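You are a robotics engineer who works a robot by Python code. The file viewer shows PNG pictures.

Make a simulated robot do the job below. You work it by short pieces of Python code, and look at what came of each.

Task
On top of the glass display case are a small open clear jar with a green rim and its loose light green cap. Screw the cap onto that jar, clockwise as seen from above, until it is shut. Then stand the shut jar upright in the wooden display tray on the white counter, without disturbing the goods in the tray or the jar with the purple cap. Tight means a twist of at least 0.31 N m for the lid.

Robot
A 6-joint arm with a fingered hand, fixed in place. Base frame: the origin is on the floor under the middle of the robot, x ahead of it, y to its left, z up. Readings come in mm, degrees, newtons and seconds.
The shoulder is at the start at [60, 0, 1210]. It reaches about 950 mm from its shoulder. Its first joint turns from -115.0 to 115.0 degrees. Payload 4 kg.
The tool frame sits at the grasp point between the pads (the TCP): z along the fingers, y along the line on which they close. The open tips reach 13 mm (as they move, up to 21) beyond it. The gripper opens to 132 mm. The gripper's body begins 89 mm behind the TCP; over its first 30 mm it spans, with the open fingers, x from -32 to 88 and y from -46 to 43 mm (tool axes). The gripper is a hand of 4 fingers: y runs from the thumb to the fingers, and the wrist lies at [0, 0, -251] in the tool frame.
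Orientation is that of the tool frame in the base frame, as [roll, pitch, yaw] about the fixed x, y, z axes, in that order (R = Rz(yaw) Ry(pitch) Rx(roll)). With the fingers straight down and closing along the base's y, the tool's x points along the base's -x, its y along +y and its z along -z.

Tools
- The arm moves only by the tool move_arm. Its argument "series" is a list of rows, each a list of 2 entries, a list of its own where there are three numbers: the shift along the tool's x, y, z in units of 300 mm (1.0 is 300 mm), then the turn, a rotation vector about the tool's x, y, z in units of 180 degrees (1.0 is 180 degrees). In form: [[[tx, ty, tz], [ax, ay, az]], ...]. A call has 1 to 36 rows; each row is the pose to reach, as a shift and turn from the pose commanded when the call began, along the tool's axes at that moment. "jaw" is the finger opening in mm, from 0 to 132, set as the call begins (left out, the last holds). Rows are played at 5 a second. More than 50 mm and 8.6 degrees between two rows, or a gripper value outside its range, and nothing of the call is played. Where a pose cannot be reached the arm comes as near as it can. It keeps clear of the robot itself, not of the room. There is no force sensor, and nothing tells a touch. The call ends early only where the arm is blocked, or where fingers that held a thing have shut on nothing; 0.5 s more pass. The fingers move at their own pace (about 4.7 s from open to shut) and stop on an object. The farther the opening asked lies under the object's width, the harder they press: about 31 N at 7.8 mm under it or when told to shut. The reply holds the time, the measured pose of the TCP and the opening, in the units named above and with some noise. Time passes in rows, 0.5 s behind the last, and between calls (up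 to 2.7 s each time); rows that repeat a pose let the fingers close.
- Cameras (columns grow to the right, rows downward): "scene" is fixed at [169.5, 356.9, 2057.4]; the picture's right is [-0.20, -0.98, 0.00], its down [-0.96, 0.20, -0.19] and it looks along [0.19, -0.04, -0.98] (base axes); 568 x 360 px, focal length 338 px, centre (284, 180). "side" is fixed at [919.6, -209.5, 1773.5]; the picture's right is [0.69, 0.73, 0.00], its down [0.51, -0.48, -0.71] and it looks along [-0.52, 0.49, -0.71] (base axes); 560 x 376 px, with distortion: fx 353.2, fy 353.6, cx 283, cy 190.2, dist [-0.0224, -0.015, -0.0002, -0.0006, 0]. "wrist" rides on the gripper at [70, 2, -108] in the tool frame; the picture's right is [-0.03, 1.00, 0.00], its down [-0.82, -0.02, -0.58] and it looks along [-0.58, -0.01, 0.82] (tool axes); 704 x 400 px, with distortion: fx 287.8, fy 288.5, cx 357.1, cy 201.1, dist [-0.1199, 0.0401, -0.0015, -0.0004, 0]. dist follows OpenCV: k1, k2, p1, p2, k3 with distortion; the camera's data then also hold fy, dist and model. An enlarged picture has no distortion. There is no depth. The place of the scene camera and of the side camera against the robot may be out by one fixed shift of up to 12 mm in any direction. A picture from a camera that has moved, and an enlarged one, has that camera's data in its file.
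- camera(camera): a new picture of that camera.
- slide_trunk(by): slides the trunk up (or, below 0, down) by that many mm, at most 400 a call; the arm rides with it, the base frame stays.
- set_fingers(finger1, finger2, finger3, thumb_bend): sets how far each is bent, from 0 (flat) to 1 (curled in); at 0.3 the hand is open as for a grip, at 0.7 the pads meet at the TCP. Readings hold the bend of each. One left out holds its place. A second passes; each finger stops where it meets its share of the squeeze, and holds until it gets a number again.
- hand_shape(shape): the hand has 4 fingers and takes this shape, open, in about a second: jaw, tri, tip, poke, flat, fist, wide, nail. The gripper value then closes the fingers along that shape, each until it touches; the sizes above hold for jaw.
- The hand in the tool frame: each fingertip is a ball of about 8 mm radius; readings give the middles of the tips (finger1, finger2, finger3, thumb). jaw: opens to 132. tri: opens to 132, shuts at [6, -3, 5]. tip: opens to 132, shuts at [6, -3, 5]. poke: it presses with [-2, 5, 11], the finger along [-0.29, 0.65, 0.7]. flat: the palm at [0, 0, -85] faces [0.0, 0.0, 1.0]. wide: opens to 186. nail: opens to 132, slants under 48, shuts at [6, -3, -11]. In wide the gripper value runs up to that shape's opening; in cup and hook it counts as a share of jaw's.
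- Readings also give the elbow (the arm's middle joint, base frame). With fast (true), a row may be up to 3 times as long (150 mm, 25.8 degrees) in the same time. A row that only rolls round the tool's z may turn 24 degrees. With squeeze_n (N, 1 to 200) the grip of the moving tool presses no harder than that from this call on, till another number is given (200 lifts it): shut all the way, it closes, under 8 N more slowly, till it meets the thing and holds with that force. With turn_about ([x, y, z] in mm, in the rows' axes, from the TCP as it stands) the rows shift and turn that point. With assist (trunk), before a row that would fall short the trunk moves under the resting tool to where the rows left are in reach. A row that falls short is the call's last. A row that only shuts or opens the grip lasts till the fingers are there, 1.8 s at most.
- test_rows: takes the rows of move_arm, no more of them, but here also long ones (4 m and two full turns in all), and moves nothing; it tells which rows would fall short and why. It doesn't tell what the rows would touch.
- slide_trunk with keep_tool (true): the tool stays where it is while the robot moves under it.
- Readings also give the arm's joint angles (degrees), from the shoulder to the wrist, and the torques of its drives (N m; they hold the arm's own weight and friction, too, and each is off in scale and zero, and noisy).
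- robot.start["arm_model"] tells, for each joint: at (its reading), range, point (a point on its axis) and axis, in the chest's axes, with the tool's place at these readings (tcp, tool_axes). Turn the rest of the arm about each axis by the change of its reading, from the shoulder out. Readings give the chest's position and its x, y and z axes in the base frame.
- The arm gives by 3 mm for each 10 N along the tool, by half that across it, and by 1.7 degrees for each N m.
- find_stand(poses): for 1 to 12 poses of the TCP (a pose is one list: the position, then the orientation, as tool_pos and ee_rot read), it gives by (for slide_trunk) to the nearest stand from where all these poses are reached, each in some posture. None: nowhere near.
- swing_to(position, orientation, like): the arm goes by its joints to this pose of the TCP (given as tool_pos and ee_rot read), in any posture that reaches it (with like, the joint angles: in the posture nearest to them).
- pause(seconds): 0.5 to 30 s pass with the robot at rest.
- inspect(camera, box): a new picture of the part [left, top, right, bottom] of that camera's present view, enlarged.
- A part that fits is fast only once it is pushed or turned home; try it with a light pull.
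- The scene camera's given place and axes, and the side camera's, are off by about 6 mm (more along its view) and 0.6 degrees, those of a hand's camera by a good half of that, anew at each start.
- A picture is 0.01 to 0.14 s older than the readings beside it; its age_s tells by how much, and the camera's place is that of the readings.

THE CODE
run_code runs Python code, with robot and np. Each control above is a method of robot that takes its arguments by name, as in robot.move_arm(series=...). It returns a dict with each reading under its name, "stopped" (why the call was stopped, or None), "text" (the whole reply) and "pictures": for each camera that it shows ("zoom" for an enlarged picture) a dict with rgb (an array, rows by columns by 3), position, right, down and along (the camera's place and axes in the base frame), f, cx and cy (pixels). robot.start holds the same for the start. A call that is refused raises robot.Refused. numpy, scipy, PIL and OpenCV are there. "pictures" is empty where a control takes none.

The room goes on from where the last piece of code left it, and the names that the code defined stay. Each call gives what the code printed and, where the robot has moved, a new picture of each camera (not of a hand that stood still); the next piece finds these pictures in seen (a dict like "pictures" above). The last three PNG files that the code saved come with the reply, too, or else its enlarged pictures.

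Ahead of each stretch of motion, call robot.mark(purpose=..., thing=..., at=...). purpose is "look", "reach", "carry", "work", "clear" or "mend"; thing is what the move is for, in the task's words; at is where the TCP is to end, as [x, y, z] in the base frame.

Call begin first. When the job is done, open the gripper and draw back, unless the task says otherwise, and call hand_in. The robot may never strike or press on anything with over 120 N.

Request:
begin()

```text
The code runs in /workdir/runs/start0.
t: 0.0
tool_pos: [55.3, 330.5, 1323.0]
ee_rot: [-180.0, 0.0, 179.9]
grip_width: 132.1
shape: jaw
bend: [0.3, 0.3, 0.3, 0.3]
fingertips: [[18.4, 74.6, 4.8], [-18.2, 74.1, 4.8], [-17.7, -73.3, 5.0], [17.9, -74.0, 5.3]]
joint angles: [-90.7, -1.3, 0.0, 103.4, 0.0, 77.8, 0.7]
joint torques: [0.56, -7.5, -0.36, -7.22, -0.08, 0.07, -0.03]
elbow: [61.2, 28.9, 1600.2]
trunk travel left (down, up): [-917.0, 73.0]
chest position: [-0.7, -0.5, 1210.5]
chest axes: [[1.0, 0.0, 0.0], [0.0, 1.0, 0.0], [0.0, 0.0, 1.0]]
at 0 s; pictures: scene, wrist, side
```

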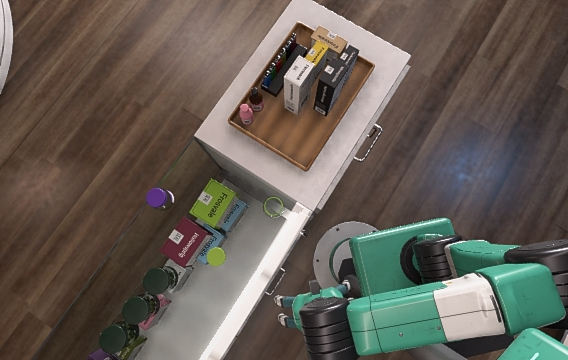

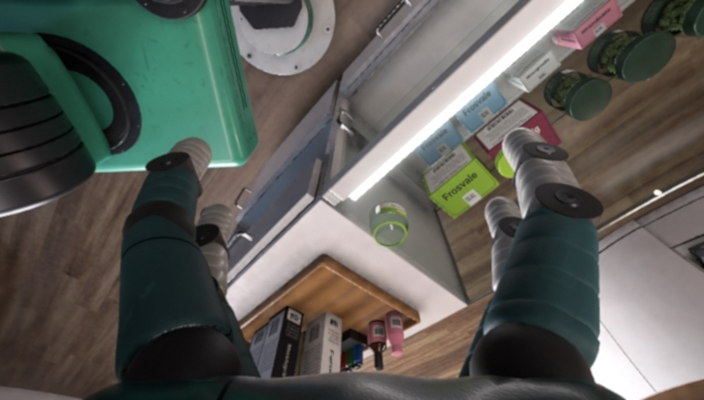

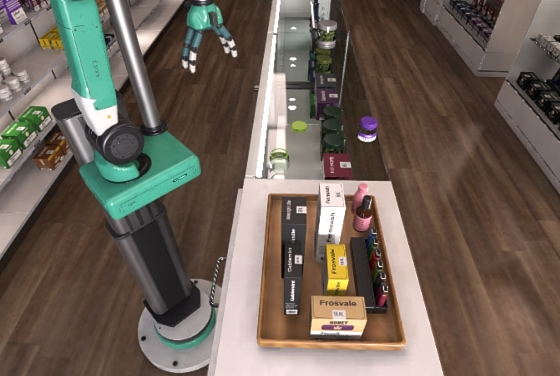

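```python
import json
from PIL import Image
print({k:v for k,v in robot.start.items() if k not in('pictures',)})
for k,p in robot.start['pictures'].items():
    print(k,{a:b for a,b in p.items() if a!='rgb'})
z1=robot.inspect(camera='scene',box=[190,170,330,280])
z2=robot.inspect(camera='side',box=[250,100,390,200])
z3=robot.inspect(camera='wrist',box=[340,120,540,270])
for z in (z1,z2,z3):
    print({a:(b if a!='rgb' else b.shape) for a,b in z['pictures']['zoom'].items()})
```

```text
{'stopped': None, 'text': 't: 0.0\ntool_pos: [55.3, 330.5, 1323.0]\nee_rot: [-180.0, 0.0, 179.9]\ngrip_width: 132.1\nshape: jaw\nbend: [0.3, 0.3, 0.3, 0.3]\nfingertips: [[18.4, 74.6, 4.8], [-18.2, 74.1, 4.8], [-17.7, -73.3, 5.0], [17.9, -74.0, 5.3]]\njoint angles: [-90.7, -1.3, 0.0, 103.4, 0.0, 77.8, 0.7]\njoint torques: [0.56, -7.5, -0.36, -7.22, -0.08, 0.07, -0.03]\nelbow: [61.2, 28.9, 1600.2]\ntrunk travel left (down, up): [-917.0, 73.0]\nchest position: [-0.7, -0.5, 1210.5]\nchest axes: [[1.0, 0.0, 0.0], [0.0, 1.0, 0.0], [0.0, 0.0, 1.0]]', 't': 0.0, 'tool_pos': [55.3, 330.5, 1323.0], 'ee_rot': [-180.0, 0.0, 179.9], 'grip_width': 132.1, 'shape': 'jaw', 'bend': [0.3, 0.3, 0.3, 0.3], 'fingertips': [[18.4, 74.6, 4.8], [-18.2, 74.1, 4.8], [-17.7, -73.3, 5.0], [17.9, -74.0, 5.3]], 'joint angles': [-90.7, -1.3, 0.0, 103.4, 0.0, 77.8, 0.7], 'joint torques': [0.56, -7.5, -0.36, -7.22, -0.08, 0.07, -0.03], 'elbow': [61.2, 28.9, 1600.2], 'trunk travel left (down, up)': [-917.0, 73.0], 'chest position': [-0.7, -0.5, 1210.5], 'chest axes': [[1.0, 0.0, 0.0], [0.0, 1.0, 0.0], [0.0, 0.0, 1.0]], 'arm_model': {'at': [-90.73, -1.27, 0.0, 103.43, 0.0, 77.84, 0.71], 'range': [[-112.0, 112.0], [-18.0, 155.0], [0.0, 0.0], [2.0, 147.0], [-164.0, 164.0], [-115.0, 115.0], [-172.0, 172.0]], 'point': [[60.0, 0.0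, -100.0], [60.0, 0.0, 0.0], [60.0, -2.6, 116.9], [59.6, 28.6, 390.6], [58.4, 130.3, 406.8], [55.8, 329.9, 363.8], [55.8, 329.8, 293.8]], 'axis': [[0.0, 0.0, -1.0], [-0.9999, -0.0127, 0.0], [0.0, 0.0, 0.0], [-0.9999, -0.0127, 0.0], [-0.0124, 0.9775, -0.2107], [-0.9999, -0.0127, -0.0001], [0.0001, -0.0001, -1.0]], 'slides': [False, False, False, False, False, False, False], 'tcp': [55.8, 329.8, 112.4], 'tool_axes': [[-1.0, -0.0003, -0.0001], [-0.0003, 1.0, -0.0001], [0.0001, -0.0001, -1.0]]}}
scene {'position': array([ 169.5,  356.9, 2057.4]), 'right': array([-0.2039, -0.979 ,  0.    ]), 'down': array([-0.9608,  0.2001, -0.1917]), 'along': array([ 0.1877, -0.0391, -0.9815]), 'f': 337.5, 'cx': 284.0, 'cy': 180.0, 'age_s': 0.034}
wrist {'position': array([ -14.2,  332.6, 1429.4]), 'right': array([2.480e-02, 9.997e-01, 1.000e-04]), 'down': array([ 0.8166, -0.0203,  0.5769]), 'along': array([ 0.5767, -0.0142, -0.8169]), 'f': 287.8, 'cx': 357.1, 'cy': 201.1, 'fy': 288.5, 'dist': array([-0.1199,  0.0401, -0.0015, -0.0004,  0.    ]), 'model': 'radial', 'age_s': 0.039}
side {'position': array([ 919.6, -209.5, 1773.5]), 'right': array([0.6856, 0.728 , 0.    ]), 'down': array([ 0.5141, -0.4841, -0.708 ]), 'along': array([-0.5155,  0.4854, -0.7062]), 'f': 353.2, 'cx': 283.0, 'cy': 190.2, 'fy': 353.6, 'dist': array([-0.0224, -0.015 , -0.0002, -0.0006,  0.    ]), 'model': 'radial', 'age_s': 0.03}
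{'position': array([ 169.5,  356.9, 2057.4]), 'right': array([-0.2039, -0.979 ,  0.    ]), 'down': array([-0.9608,  0.2001, -0.1917]), 'along': array([ 0.1877, -0.0391, -0.9815]), 'f': 1104.4, 'cx': 362.5, 'cy': 32.7, 'age_s': 0.034, 'rgb': (360, 568, 3)}
{'position': array([ 919.6, -209.5, 1773.5]), 'right': array([0.6856, 0.728 , 0.    ]), 'down': array([ 0.5141, -0.4841, -0.708 ]), 'along': array([-0.5155,  0.4854, -0.7062]), 'f': 1322.9, 'cx': 140.5, 'cy': 338.7, 'age_s': 0.03, 'rgb': (375, 560, 3)}
{'position': array([ -14.2,  332.6, 1429.4]), 'right': array([2.480e-02, 9.997e-01, 1.000e-04]), 'down': array([ 0.8166, -0.0203,  0.5769]), 'along': array([ 0.5767, -0.0142, -0.8169]), 'f': 723.0, 'cx': 130.9, 'cy': 213.9, 'age_s': 0.039, 'rgb': (397, 704, 3)}
at 0 s; pictures: 002_zoom.png, 003_zoom.png, 004_zoom.png
```

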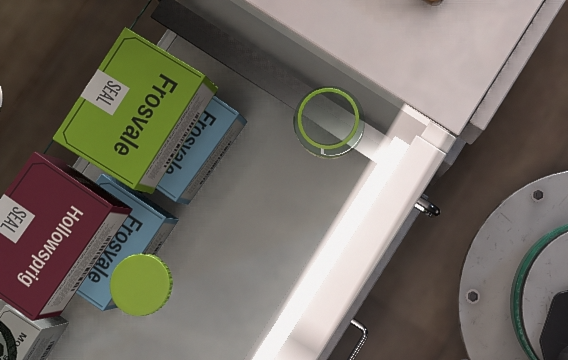

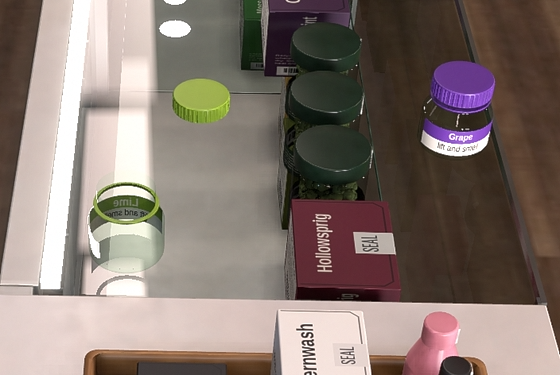

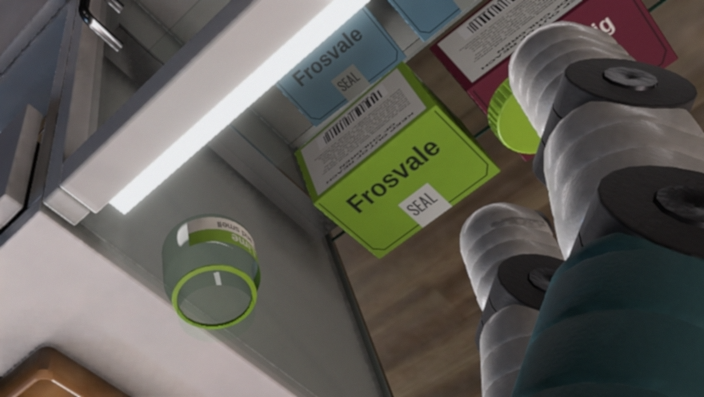

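```python
import cv2
def ray(p,u,v):
    if 'dist' in p and p.get('dist') is not None:
        K=np.array([[p['f'],0,p['cx']],[0,p.get('fy',p['f']),p['cy']],[0,0,1]])
        x,y=cv2.undistortPoints(np.array([[[u,v]]],float),K,np.array(p['dist'],float))[0,0]
    else:
        x=(u-p['cx'])/p['f'];y=(v-p['cy'])/p.get('fy',p['f'])
    d=x*p['right']+y*p['down']+p['along']
    return np.array(p['position'],float),d/np.linalg.norm(d)
def proj(p,X):
    X=np.atleast_2d(X)-p['position']
    c=np.stack([X@p['right'],X@p['down'],X@p['along']],1)
    K=np.array([[p['f'],0,p['cx']],[0,p.get('fy',p['f']),p['cy']],[0,0,1]])
    d=np.array(p['dist'],float) if 'dist' in p else np.zeros(5)
    return cv2.projectPoints(c,np.zeros(3),np.zeros(3),K,d)[0][:,0]
def tri(rs):
    A=np.zeros((3,3));b=np.zeros(3)
    for o,d in rs:
        M=np.eye(3)-np.outer(d,d);A+=M;b+=M@o
    X=np.linalg.solve(A,b)
    return X,[np.linalg.norm(np.cross(X-o,d)) for o,d in rs]
def onz(p,u,v,z):
    o,d=ray(p,u,v);return o+d*(z-o[2])/d[2]
def zoom(cam,box):
    return robot.inspect(camera=cam,box=box)['pictures']['zoom']
Za=zoom('scene',[250,193,298,223]);Zb=zoom('side',[254,141,308,177]);Zc=zoom('wrist',[340,195,446,255])
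```

```text
at 0 s; pictures: 005_zoom.png, 006_zoom.png, 007_zoom.png
```

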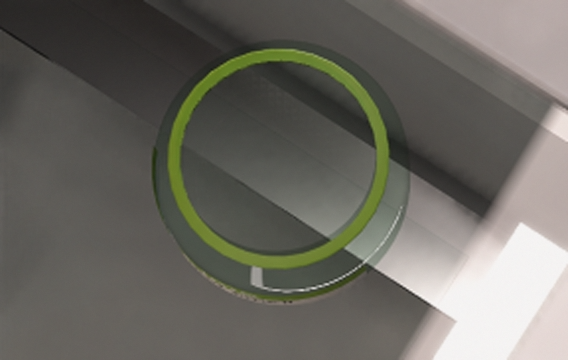

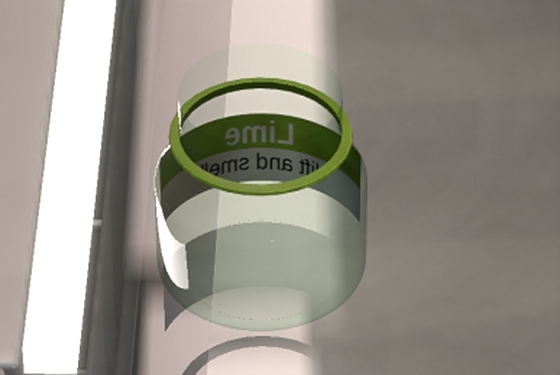

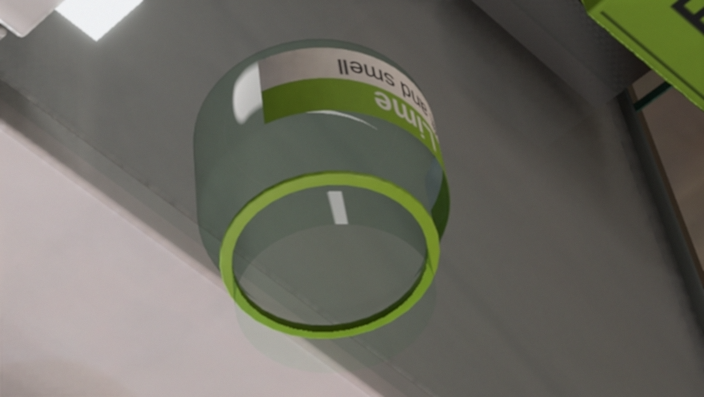

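```python
Zd=zoom('scene',[192,241,240,271]);Ze=zoom('side',[273,109,327,145]);Zf=zoom('side',[340,110,394,146])
```

```text
at 0 s; pictures: 008_zoom.png, 009_zoom.png, 010_zoom.png
```

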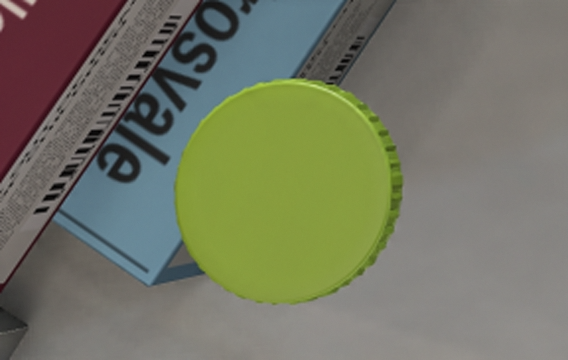

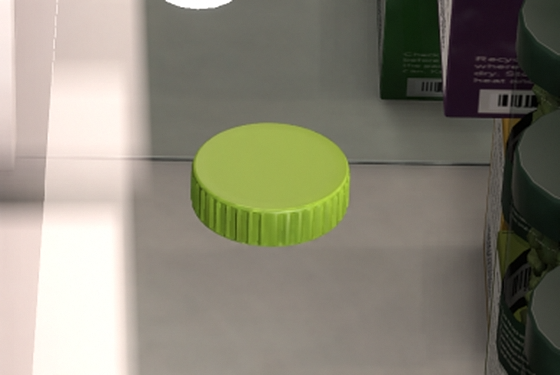

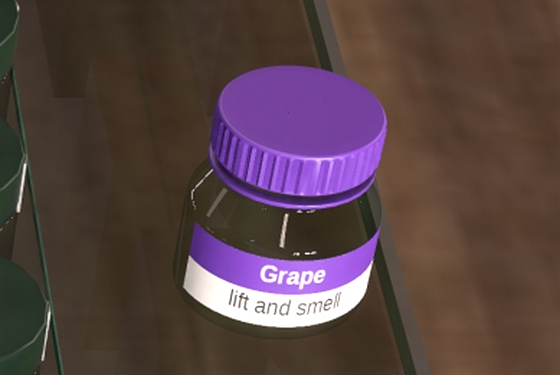

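```python
Zg=zoom('scene',[190,15,430,185]);Zh=zoom('side',[210,170,480,360]);Zi=zoom('wrist',[220,230,470,385])
```

```text
at 0 s; pictures: 011_zoom.png, 012_zoom.png, 013_zoom.png
```

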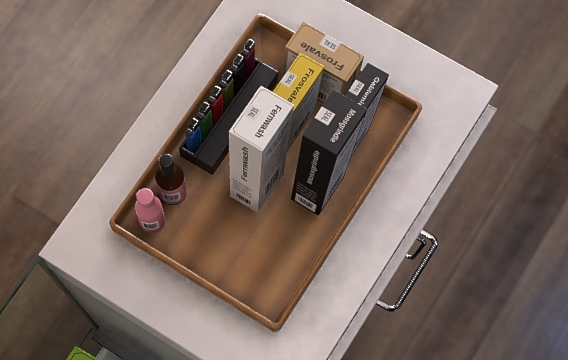

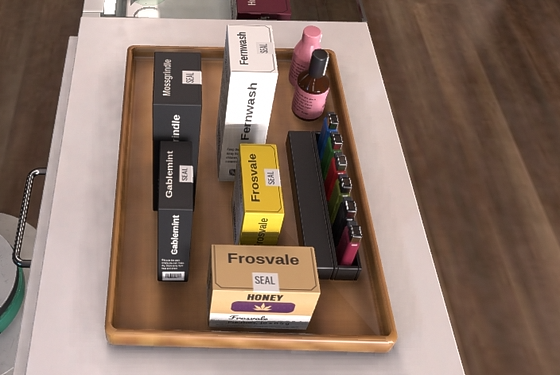

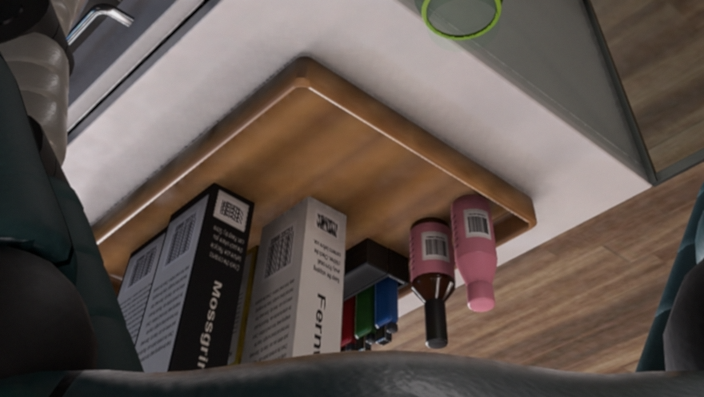

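```python
np.set_printoptions(precision=1,suppress=True)
ra=ray(Za,278.5,158);rb=ray(Zb,260.5,135);rc=ray(Zc,330,256)
print('ring',tri([ra,rb,rc]),tri([ra,rb]),tri([ra,rc]),tri([rb,rc]))
X=tri([ra,rb,rc])[0]
for Z,w,wb in((Za,222,258),(Zb,184,211),(Zc,220,254)):
    dep=(X-Z['position'])@Z['along'];print(w/Z['f']*dep,wb/Z['f']*(dep+15),Z['f'],dep)
C=tri([ray(Zd,283.5,193),ray(Ze,271,166)]);print('cap',C)
for Z,w in((Zd,223),(Ze,160)):
    dep=(C[0]-Z['position'])@Z['along'];print(w/Z['f']*dep)
# counter corners
print('counter corner far-left',tri([ray(Zg,39,256),ray(Zh,368,22),ray(Zi,652,185)]))
print('tray corner near',tri([ray(Zg,277,330),ray(Zh,128,47),ray(Zi,303,80)]))
print('tray corner far',tri([ray(Zg,111,225),ray(Zi,534,224)]))
print('pink top',tri([ray(Zg,144,195),ray(Zh,313,31),ray(Zi,482,304)]))
print('brown top',tri([ray(Zg,166,160),ray(Zh,321,53),ray(Zi,437,343)]))
S=robot.start['pictures']
print('purple',tri([ray(S['scene'],156,198),ray(Zf,301,110)]))
```

```text
ring (array([ 289.8,  369.2, 1084.3]), [np.float64(6.679886582950293), np.float64(4.176907903934282), np.float64(9.522777088212749)]) (array([ 288.3,  365.4, 1080.2]), [np.float64(2.369736943127985), np.float64(2.369736943127866)]) (array([ 283.5,  369.8, 1099. ]), [np.float64(6.484584390752172), np.float64(6.484584390752274)]) (array([ 292.1,  372.5, 1083.2]), [np.float64(6.40581752259799), np.float64(6.405817522598038)])
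54.325542256567246 64.1042129310206 3993.3 977.1990445637387
54.88484724858216 63.802931026400465 3661.8 1092.2681176894466
53.482538405804256 63.776019697755345 1878.7 456.71656774083846
cap (array([ 180.9,  561.8, 1041. ]), [np.float64(3.361492578260235), np.float64(3.3614925782601555)])
55.3794388738027
55.68596172737247
counter corner far-left (array([ 571.5,  573.4, 1028.6]), [np.float64(8.859304300190697), np.float64(4.786117395296173), np.float64(7.485579047594945)])
tray corner near (array([ 379.3,  249.1, 1059. ]), [np.float64(7.254567730504547), np.float64(6.820596586199467), np.float64(12.942661224145297)])
tray corner far (array([ 571.9,  452.7, 1073.3]), [np.float64(4.9519713067517435), np.float64(4.951971306751865)])
pink top (array([ 583.3,  395.7, 1135.3]), [np.float64(5.836973378170712), np.float64(2.764250101678745), np.float64(7.587949359959979)])
brown top (array([ 621.9,  357. , 1149.2]), [np.float64(6.628891694955815), np.float64(2.56837643525878), np.float64(7.606473844418679)])
purple (array([ 380.2,  692.9, 1096.3]), [np.float64(4.751427030838133), np.float64(4.751427030838301)])
at 0 s; pictures: none, as the robot has not moved
```

```python
from scipy.spatial.transform import Rotation as Rot
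def RT(r):
    return Rot.from_euler('xyz',r['ee_rot'],degrees=True).as_matrix(),np.array(r['tool_pos'],float)
R0,P0=RT(robot.start)
tips=np.array(robot.start['fingertips'])@R0.T+P0
Zj=zoom('side',[160,0,268,80]);Zk=zoom('scene',[262,272,362,336])
print(tips);print(proj(Zj,tips));print(proj(Zk,tips));print(proj(S['wrist'],tips))
def draw(Z,pts,name,rad=None,sc=2,col=(255,0,0)):
    im=cv2.resize(np.ascontiguousarray(Z['rgb']),None,fx=sc,fy=sc,interpolation=cv2.INTER_CUBIC)
    for X,(u,v) in zip(np.atleast_2d(pts),proj(Z,pts)):
        r=1 if rad is None else int(round(sc*rad*Z['f']/((X-Z['position'])@Z['along'])))
        cv2.circle(im,(int(round(u*sc)),int(round(v*sc))),r,col,1)
    Image.fromarray(im).save(name)
draw(Zj,tips,'a.png',8);draw(Zk,tips,'b.png',8);draw(S['wrist'],tips,'c.png',8)
```

```text
[[  37.   405.1 1318.2]
 [  73.6  404.6 1318.2]
 [  72.9  257.2 1318. ]
 [  37.3  256.5 1317.7]]
[[361.8 234.8]
 [395.4 252.4]
 [203.4 323.9]
 [170.4 305.4]]
[[ 71.6 239.4]
 [ 53.6 137.1]
 [439.6  55.1]
 [463.6 152.2]]
[[527.2 145.9]
 [504.2 213.1]
 [213.2 217.5]
 [187.9 153.6]]
at 0 s; pictures: a.png, b.png, c.png
```

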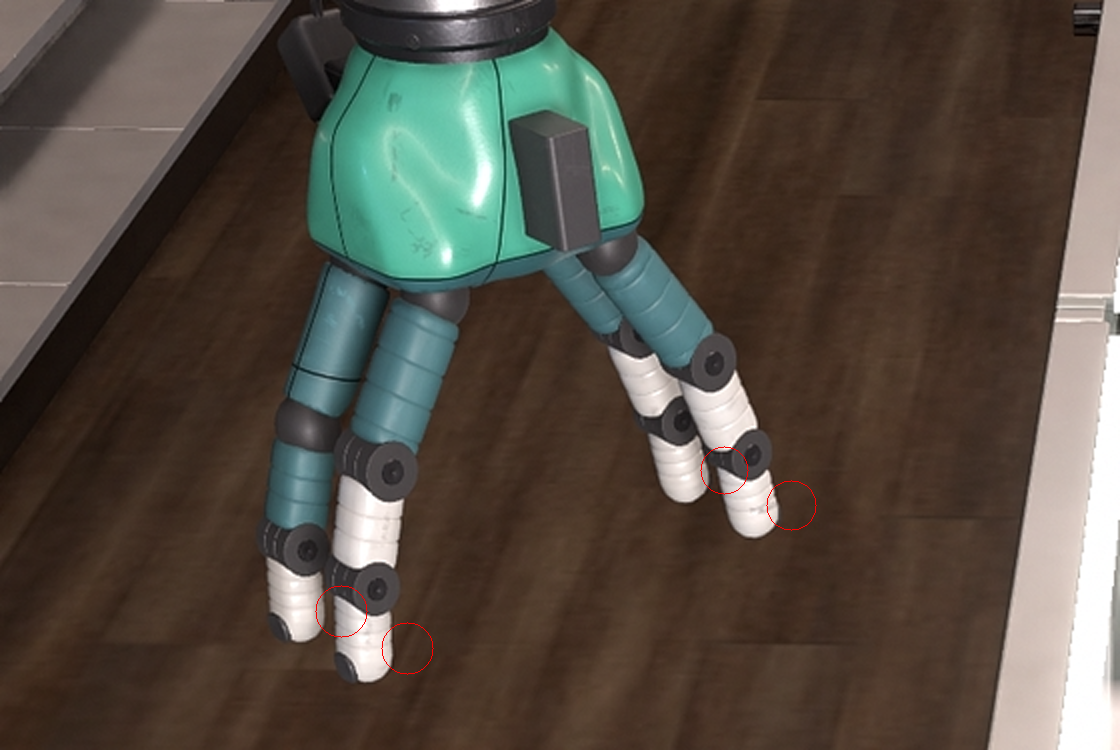

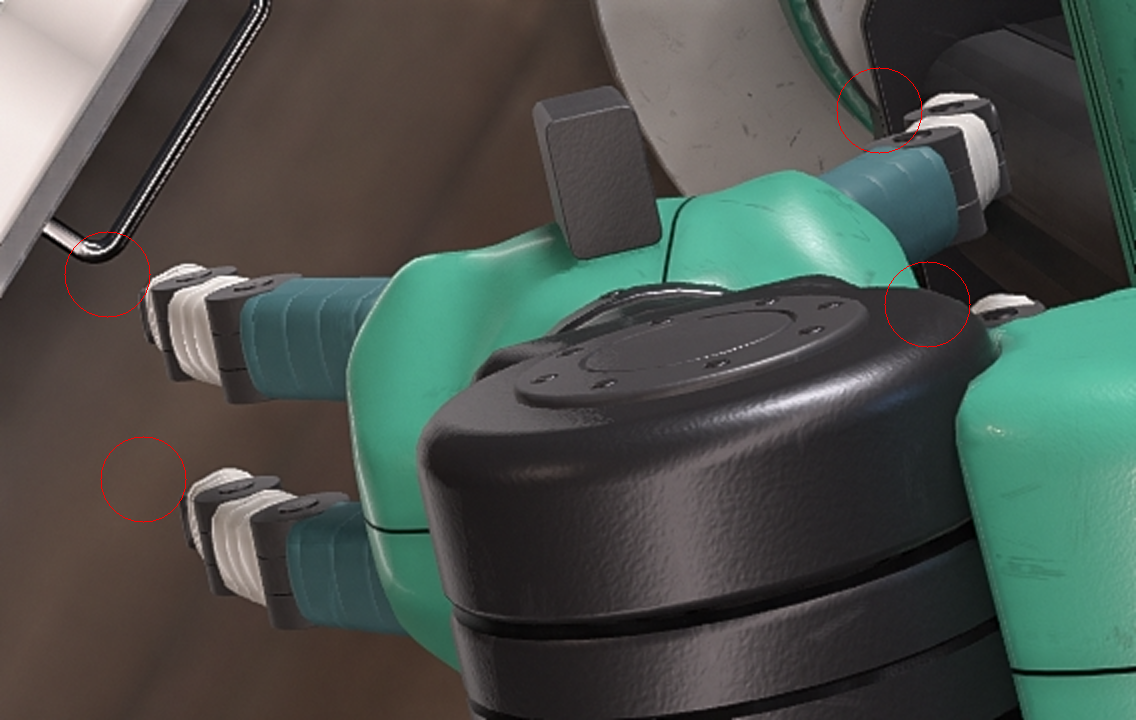

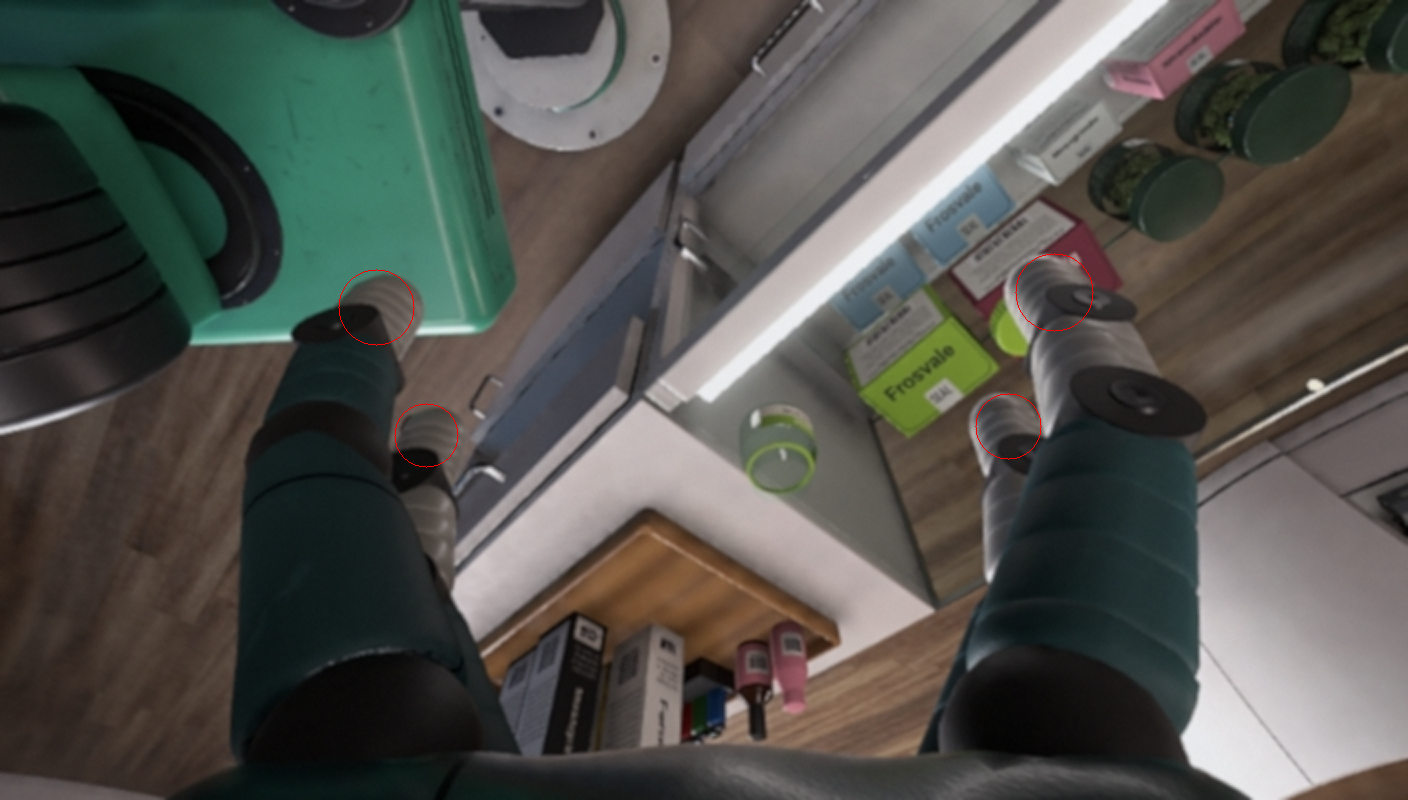

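```python
from scipy.optimize import least_squares
def norm_uv(p,u,v):
    o,d=ray(p,u,v);return np.array([d@p['right'],d@p['down']])/(d@p['along'])
def camM(p):
    M=np.stack([p['right'],p['down'],p['along']],1);U,_,V=np.linalg.svd(M);return U@V
OBS=[] # cam, pos, M, target (name or xyz), xy, sigma(mm)
def add(cam,p,t,u,v,s=0.7): OBS.append((cam,np.array(p['position'],float),camM(p),t,norm_uv(p,u,v),s))
for t,uv in zip(tips,[(683,478),(752,513),(363,654),(296,615)]): add('side',Zj,t,uv[0]/2,uv[1]/2,1)
for t,uv in zip(tips,[(226,510),(183,305),(957,134),(1003,335)]): add('scene',Zk,t,uv[0]/2,uv[1]/2,1.3)
for t,uv in zip(tips,[(1045,293),(1003,426),(429,437),(384,309)]): add('wrist',S['wrist'],t,uv[0]/2,uv[1]/2,1)
add('scene',Za,'ring',278.5,158,.4);add('side',Zb,'ring',260.5,135,.4);add('wrist',Zc,'ring',330,256,.7)
add('scene',Zd,'cap',283.5,193,.4);add('side',Ze,'cap',271,166,.4)
for n,a,b,c in [('cc',(39,256),(368,22),(652,185)),('pink',(144,195),(313,31),(482,304)),('brown',(166,160),(321,53),(437,343))]:
    add('scene',Zg,n,*a,1.5);add('side',Zh,n,*b,1.5);add('wrist',Zi,n,*c,1.5)
CI={'scene':0,'side':1,'wrist':2}
def corr(cam,pos,M,x):
    c=x[3+6*CI[cam]:9+6*CI[cam]]
    pos=pos+M@c[:3]+(x[:3] if cam!='wrist' else 0)
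    return pos,M@Rot.from_rotvec(np.radians(c[3:])).as_matrix()
def solve(verbose=True):
    global XS,PT
    names=sorted({o[3] for o in OBS if isinstance(o[3],str)})
    x0=[np.zeros(21)]
    for n in names:
        rs=[]
        for o in OBS:
            if isinstance(o[3],str) and o[3]==n:
                d=o[2]@np.r_[o[4],1];rs.append((o[1],d/np.linalg.norm(d)))
        x0.append(tri(rs)[0])
    x0=np.concatenate(x0)
    sg=np.r_[[6]*3,[4,4,7,.45,.45,.45]*2,[2,2,4,.3,.3,.3]]
    def f(x):
        r=[x[:21]/sg]
        for cam,pos,M,t,xy,s in OBS:
            X=x[21+3*names.index(t):24+3*names.index(t)] if isinstance(t,str) else t
            po,Mo=corr(cam,pos,M,x);c=Mo.T@(X-po)
            r.append((c[:2]-xy*c[2])/s)
        return np.concatenate(r)
    so=least_squares(f,x0);XS=so.x[:21]
    sd=np.sqrt(np.diag(np.linalg.inv(so.jac.T@so.jac)))
    PT={n:so.x[21+3*i:24+3*i] for i,n in enumerate(names)}
    if verbose:
        print('shift',XS[:3]);print(np.round(XS[3:].reshape(3,6),2).tolist());print('cost',2*so.cost,len(so.fun)-len(x0))
        for i,n in enumerate(names):print(n,PT[n],sd[21+3*i:24+3*i])
        rr=so.fun[21:].reshape(-1,2)
        for o,r in zip(OBS,rr):
            if np.abs(r).max()>2:print('  res',o[0],o[3],r)
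def fix(cam,p):
    q=dict(p);po,M=corr(cam,np.array(p['position'],float),camM(p),XS)
    q.update(position=po,right=M[:,0],down=M[:,1],along=M[:,2]);return q
solve()
Zl=zoom('scene',[270,175,350,235]);Zm=zoom('side',[225,150,305,204]);Zn=zoom('wrist',[290,170,410,238])
```

```text
shift [ 3.8  5.6 -0.8]
[[0.19, -0.56, -3.86, 0.25, -0.56, 0.4], [2.97, 0.61, 5.42, 0.26, 0.14, 0.02], [0.43, -0.27, -2.77, -0.07, -0.11, 0.06]]
cost 14.331618371440898 37
brown [ 629.7  363.3 1151.6] [2.7 2.  2.8]
cap [ 190.1  574.7 1045.2] [1.4 1.8 2.4]
cc [ 580.2  582.  1030. ] [2.8 2.5 3.3]
pink [ 591.4  402.4 1137.3] [2.6 2.  2.7]
ring [ 296.9  377.8 1083.6] [1.4 1.1 1.8]
at 0 s; pictures: 016_zoom.png, 017_zoom.png, 018_zoom.png
```

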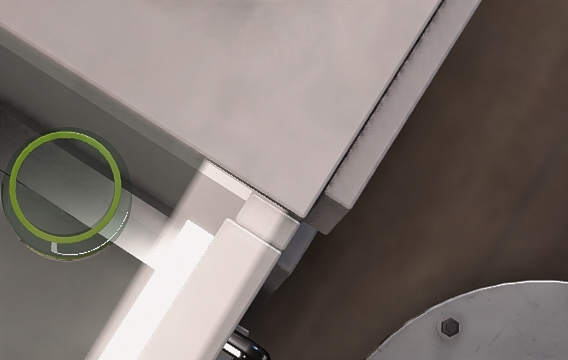

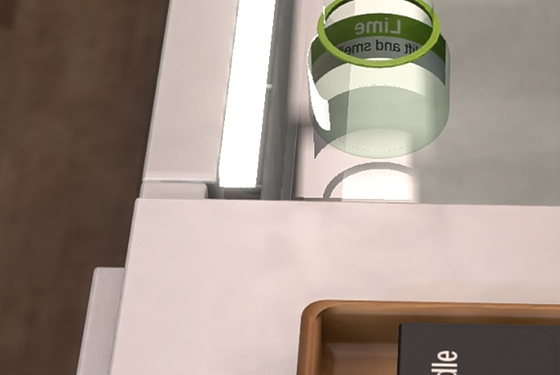

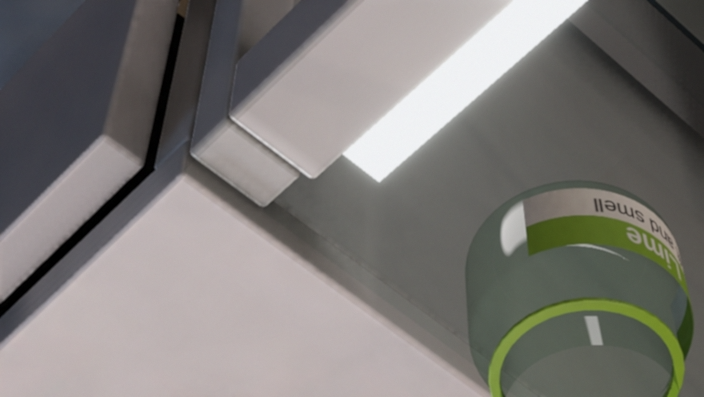

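```python
add('scene',Zl,'cn',303,219,.6);add('side',Zm,'cn',136,199,.6);add('wrist',Zn,'cn',185,174,.8)
add('scene',Zl,'led',191,221,.6);add('side',Zm,'led',257,187,.6);add('wrist',Zn,'led',380,181,.8)
solve()
def circ(c,r,z=None,n=60):
    a=np.linspace(0,2*np.pi,n,endpoint=False)
    return np.stack([c[0]+r*np.cos(a),c[1]+r*np.sin(a),np.full(n,c[2] if z is None else z)],1)
def zat(p,u,v,xy,r):
    # height where the ray meets the vertical cylinder (near, far)
    o,d=ray(p,u,v);a=d[:2]@d[:2];b=2*d[:2]@(o[:2]-xy[:2]);c=(o[:2]-xy[:2])@(o[:2]-xy[:2])-r*r
    t=np.sort(np.roots([a,b,c]).real);return o[2]+t*d[2]
J=PT['ring'];C=PT['cap']
fb=fix('side',Zb);fe=fix('side',Ze);ff=fix('side',Zf);fc=fix('wrist',Zc)
print('neck top far',zat(fb,261,43,J,24.5), 'wrist',zat(fc,335,371,J,24.5))
print('jar bottom near',zat(fb,261,330,J,30),zat(fc,320,39,J,30))
print('cap bottom near',zat(fe,270,247,C,27.7),'top edge',zat(fe,270,210,C,27.7),zat(fe,271,123,C,27.7))
Zp=zoom('scene',[136,183,184,213])
draw(fb,np.vstack([circ(J,27.2),circ(J,24.5,1098),circ(J,32,1031)]),'a.png')
draw(fe,np.vstack([circ(C,27.7),circ(C,27.7,1031)]),'b.png')
Image.fromarray(Zp['rgb']).save('c.png')
fg=fix('scene',Zg);fh=fix('side',Zh);fi=fix('wrist',Zi)
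print('white box bottom corner',tri([ray(fg,258,212),ray(fi,310,197)]))
print('black box bottom corner',tri([ray(fg,318,215),ray(fi,215,184)]))
print('white box top corner',tri([ray(fg,262,151),ray(fh,229,26)]))
print('black box top corner',tri([ray(fg,326,153),ray(fh,154,53)]))
for uv in [(277,331),(110,225),(422,103),(258,13)]:print(onz(fg,*uv,1062))
for uv in [(230,196),(258,212),(291,200),(318,215),(152,220),(173,193),(255,260)]:print(uv,onz(fg,*uv,1037))
```

```text
shift [ 1.8  5.9 -3.6]
[[0.51, 1.51, -3.44, 0.53, -0.57, 0.39], [3.76, 1.68, 5.33, 0.4, 0.13, 0.05], [0.56, -0.16, -3.25, 0.02, -0.2, 0.08]]
cost 36.162537614939176 43
brown [ 628.9  362.7 1151.4] [2.7 2.  2.6]
cap [ 190.8  573.1 1047.3] [1.4 1.7 2.1]
cc [ 579.4  581.  1030.2] [2.7 2.4 3.1]
cn [ 262.5  263.3 1030.9] [1.4 1.2 1.8]
led [ 276.8  319.2 1013.3] [1.5 1.2 2. ]
pink [ 590.7  401.8 1137.1] [2.6 1.9 2.6]
ring [ 296.7  377.4 1084.3] [1.4 1.1 1.6]
  res scene led [-1.3 -2.1]
  res wrist led [-1.1 -2.2]
neck top far [1137.  1099.7] wrist [1146.2 1098.4]
jar bottom near [1034.   980.5] [1032.6  950.5]
cap bottom near [1033.2  994.1] top edge [1048.3 1010. ] [1083.  1046.5]
white box bottom corner (array([ 572.7,  244.1, 1041.8]), [np.float64(0.7687918673290467), np.float64(0.7687918673290431)])
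black box bottom corner (array([ 548.5,  156.3, 1042.4]), [np.float64(0.04843357396329294), np.float64(0.04843357396332872)])
white box top corner (array([ 572.7,  244.2, 1236.9]), [np.float64(0.21321152893163364), np.float64(0.21321152893156844)])
black box top corner (array([ 548.9,  161.3, 1235.6]), [np.float64(7.192057948087973), np.float64(7.192057948087968)])
[ 382.6  258.3 1062. ]
[ 591.2  463.6 1062. ]
[ 683.7  -36.7 1062. ]
[ 889.2  173.7 1062. ]
(230, 196) [ 608.9  278.8 1037. ]
(258, 212) [ 574.5  242.8 1037. ]
(291, 200) [ 582.8  189.6 1037. ]
(318, 215) [ 550.5  155.1 1037. ]
(152, 220) [ 596.1  402.4 1037. ]
(173, 193) [ 632.3  362.8 1037. ]
(255, 260) [ 501.1  263.7 1037. ]
at 0 s; pictures: a.png, b.png, c.png
```

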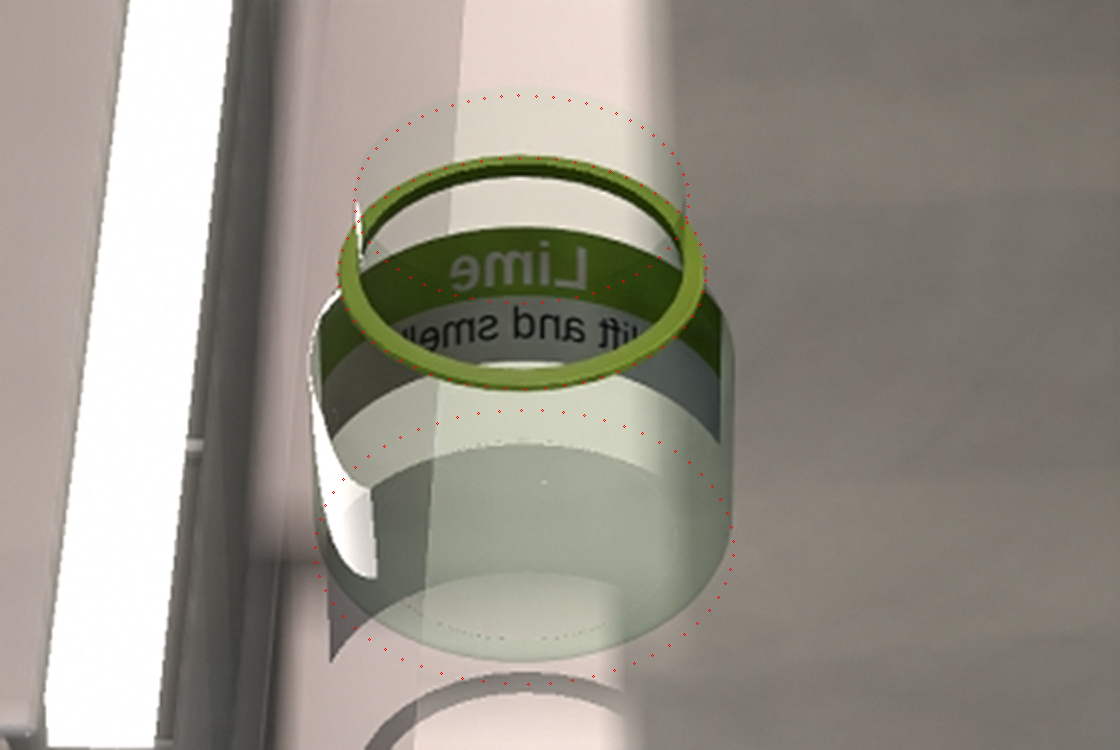

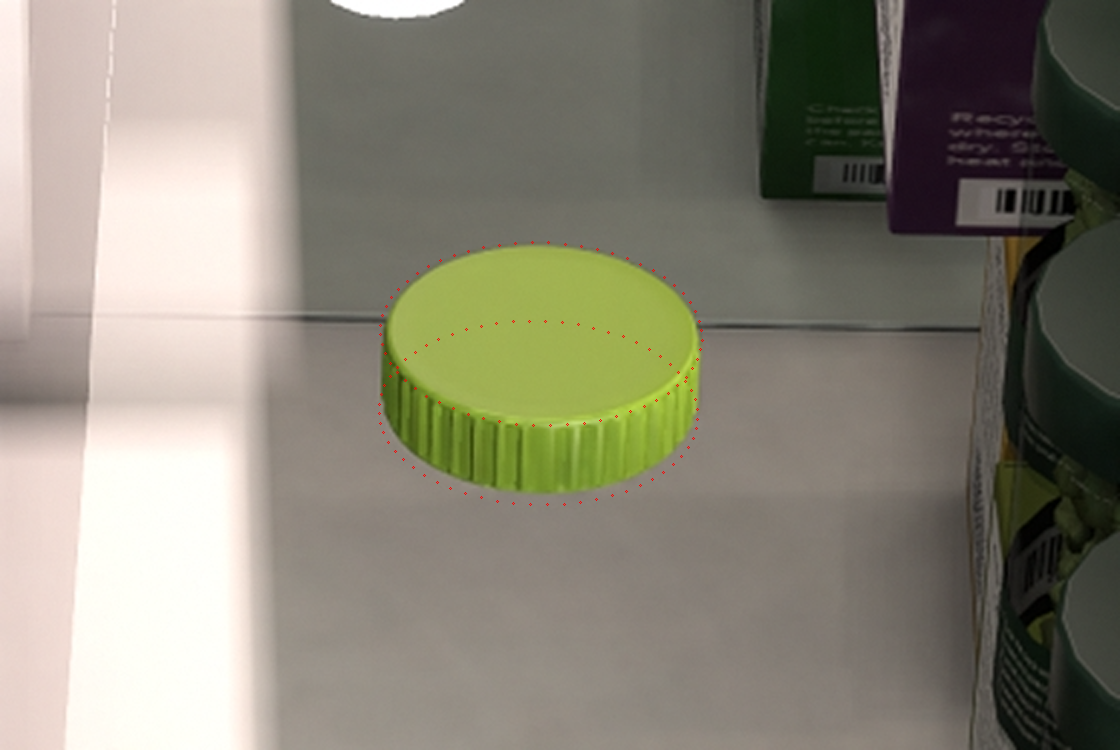

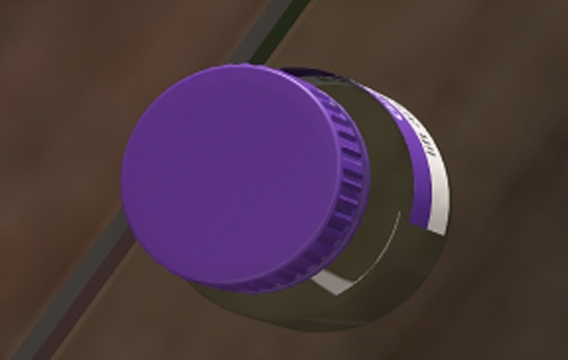

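```python
OBS[:]=[o for o in OBS if not(isinstance(o[3],str) and o[3]=='led')]
add('scene',Zp,'pur',229,174,.5);add('side',Zf,'pur',301,111,.5)
add('scene',Zg,'wb',258,212,1.5);add('wrist',Zi,'wb',310,197,1.5)
add('scene',Zg,'bb',318,215,1.5);add('wrist',Zi,'bb',215,184,1.5)
solve()
def Rdown(yaw): return Rot.from_euler('xyz',[180,0,yaw],degrees=True).as_matrix()
for i in range(4):
    r=robot.camera(camera='wrist');print({k:r.get(k) for k in('t','tool_pos','ee_rot','joint torques')},r['pictures']['wrist']['position'])
CMD={'p':np.array([55.6,330.0,1322.8]),'yaw':180.0}
def rows_for(poses):
    R=Rdown(CMD['yaw']);out=[]
    for p,y in poses:
        out.append([(R.T@(np.array(p)-CMD['p'])/300).tolist(),[0,0,-(y-CMD['yaw'])/180]])
    return out
def prof(n,ramp=3):
    v=np.minimum(np.minimum(np.arange(1,n+1),np.arange(n,0,-1))/ramp,1.0);return np.cumsum(v)/v.sum()
def bez(ctrl,s):
    P=np.array(ctrl,float);t=np.linspace(0,1,400);Q=np.repeat(P[None],400,0)
    while Q.shape[1]>1:Q=Q[:,:-1]*(1-t)[:,None,None]+Q[:,1:]*t[:,None,None]
    Q=Q[:,0];L=np.r_[0,np.cumsum(np.linalg.norm(np.diff(Q,axis=0),axis=1))]
    if L[-1]<1e-6:return np.repeat(P[:1],len(s),0)
    return np.stack([np.interp(s*L[-1],L,Q[:,k]) for k in range(3)],1)
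def path(ctrl,yaw,n,ramp=3):
    s=prof(n,ramp);return list(zip(bez([CMD['p']]+list(ctrl),s),CMD['yaw']+(yaw-CMD['yaw'])*s))
def play(poses,**k):
    global last
    last=robot.move_arm(series=rows_for(poses),**k)
    print(last['text'])
    if last['stopped'] is None: CMD['p']=np.array(poses[-1][0],float);CMD['yaw']=float(poses[-1][1])
    else: print('STOPPED',last['stopped'])
    return last
C=PT['cap']
ap=path([[C[0],C[1],1260],[C[0],C[1],1095]],313,19)
print(robot.test_rows(series=rows_for(ap))['text'])
```

```text
shift [ 3.1  6.2 -2.1]
[[-0.01, 0.2, -3.48, 0.35, -0.51, 0.35], [3.17, 1.04, 5.49, 0.32, 0.13, -0.0], [0.54, -0.26, -3.08, -0.05, -0.16, 0.1]]
cost 19.2754101476394 43
bb [ 547.8  156.8 1043.5] [3.4 2.2 3.9]
brown [ 629.2  363.1 1151.8] [2.7 2.  2.6]
cap [ 190.2  573.8 1046.3] [1.4 1.7 2.2]
cc [ 579.5  581.4 1030.5] [2.7 2.4 3. ]
cn [ 262.5  263.3 1030.6] [1.4 1.2 1.8]
pink [ 590.9  402.2 1137.5] [2.6 1.9 2.5]
pur [ 389.8  704.2 1102.3] [1.9 2.3 2.5]
ring [ 296.7  377.6 1084.1] [1.4 1.1 1.6]
wb [ 571.9  244.5 1043. ] [3.5 2.1 3.8]
{'t': None, 'tool_pos': None, 'ee_rot': None, 'joint torques': None} [ -14.2  332.6 1429.4]
{'t': None, 'tool_pos': None, 'ee_rot': None, 'joint torques': None} [ -14.2  332.6 1429.4]
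{'t': None, 'tool_pos': None, 'ee_rot': None, 'joint torques': None} [ -14.2  332.6 1429.4]
{'t': None, 'tool_pos': None, 'ee_rot': None, 'joint torques': None} [ -14.2  332.6 1429.4]
every row is in reach
fingertips at the last pose, as now bent (base frame): [[149.0, 510.0, 1090.0], [124.0, 536.0, 1090.0], [232.0, 637.0, 1090.0], [257.0, 611.0, 1090.0]]
at 0 s; pictures: scene, wrist, side
```

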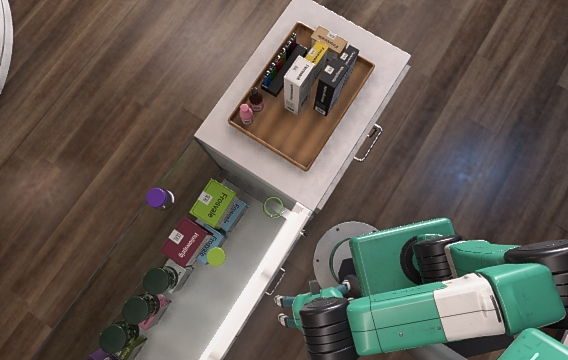

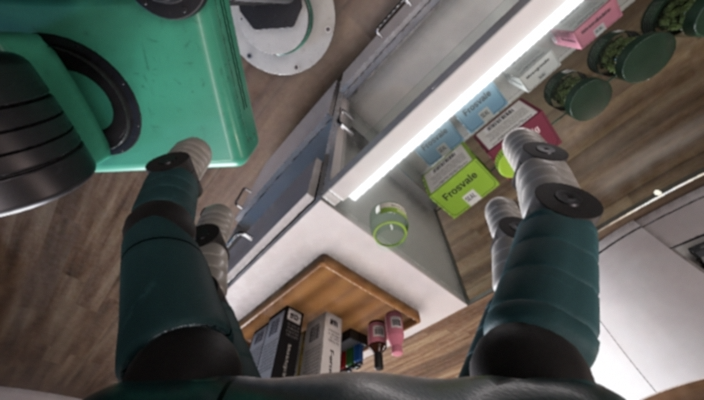

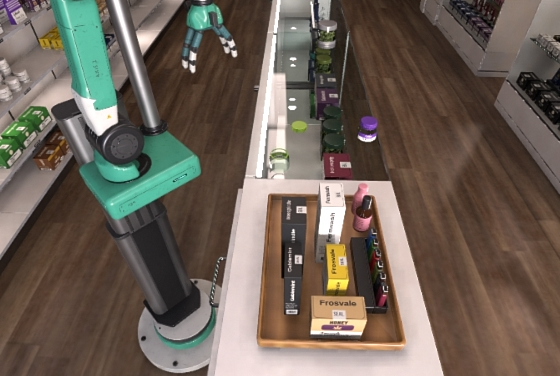

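```python
robot.mark(purpose='reach',thing='light green cap',at=[float(C[0]),float(C[1]),1052])
r1=play(ap,jaw=68)
```

```text
t: 4.3
tool_pos: [190.2, 573.2, 1094.2]
ee_rot: [179.7, -0.1, -47.1]
grip_width: 67.6
shape: jaw
bend: [0.5, 0.5, 0.5, 0.49]
fingertips: [[18.3, 41.8, 5.4], [-18.4, 41.8, 4.8], [-18.2, -41.4, 4.8], [18.4, -42.4, 5.1]]
joint angles: [-77.2, 46.2, 0.0, 71.7, 0.1, 62.4, -145.8]
joint torques: [0.09, -21.99, -0.42, -6.7, -0.16, -0.06, 0.02]
elbow: [127.4, 297.9, 1454.2]
joints allow a turn about the tool's z of: [310.0, -20.0]
trunk travel left (down, up): [-917.0, 73.0]
chest position: [-0.7, -0.4, 1210.5]
chest axes: [[1.0, 0.0, 0.0], [0.0, 1.0, 0.0], [0.0, 0.0, 1.0]]
at 4 s; pictures: scene, wrist, side
```

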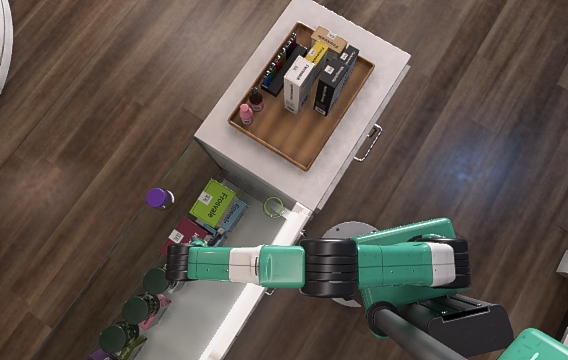

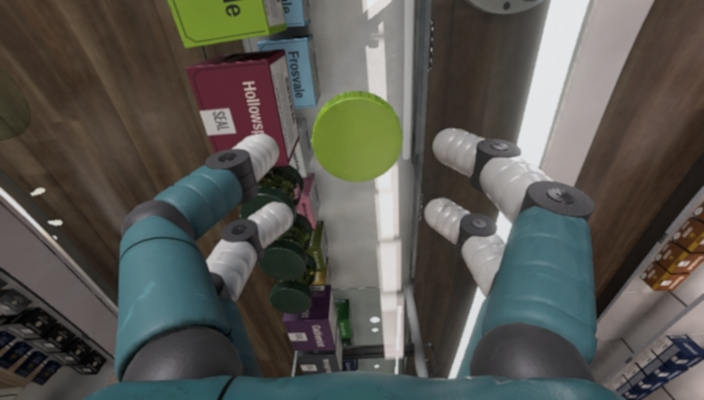

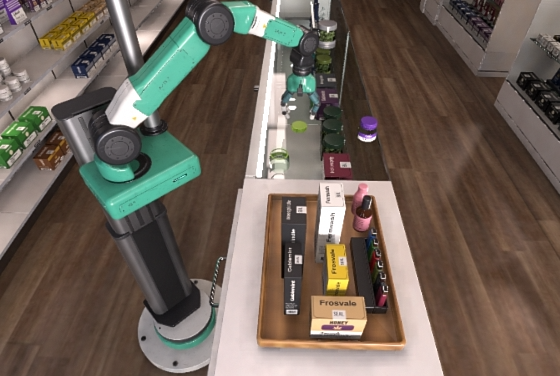

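```python
R1,P1=RT(r1);tips1=np.array(r1['fingertips'])@R1.T+P1
W1=zoom('wrist',[200,75,510,250]);S1=zoom('side',[262,85,342,139])
def draw2(Z,sets,name,sc=2):
    im=cv2.resize(np.ascontiguousarray(Z['rgb']),None,fx=sc,fy=sc,interpolation=cv2.INTER_CUBIC)
    for pts,rad in sets:
        for X,(u,v) in zip(np.atleast_2d(pts),proj(Z,pts)):
            r=1 if rad is None else int(round(sc*rad*Z['f']/((X-Z['position'])@Z['along'])))
            cv2.circle(im,(int(round(u*sc)),int(round(v*sc))),r,(255,0,0),1)
    Image.fromarray(im).save(name)
draw2(fix('wrist',W1),[(tips1,8),(circ(C,27.7),None),(circ(C,27.7,C[2]-14.5),None)],'a.png')
draw2(fix('side',S1),[(tips1,8),(circ(C,27.7),None)],'b.png')
print(proj(fix('wrist',W1),tips1)*2,proj(fix('side',S1),tips1)*2)
```

```text
[[1144.2  323.4]
 [1090.6  621.6]
 [ 373.1  635.9]
 [ 295.1  345.7]] [[352.6 447.6]
 [360.8 366.1]
 [687.8 380. ]
 [690.6 461. ]]
at 4 s; pictures: a.png, b.png
```

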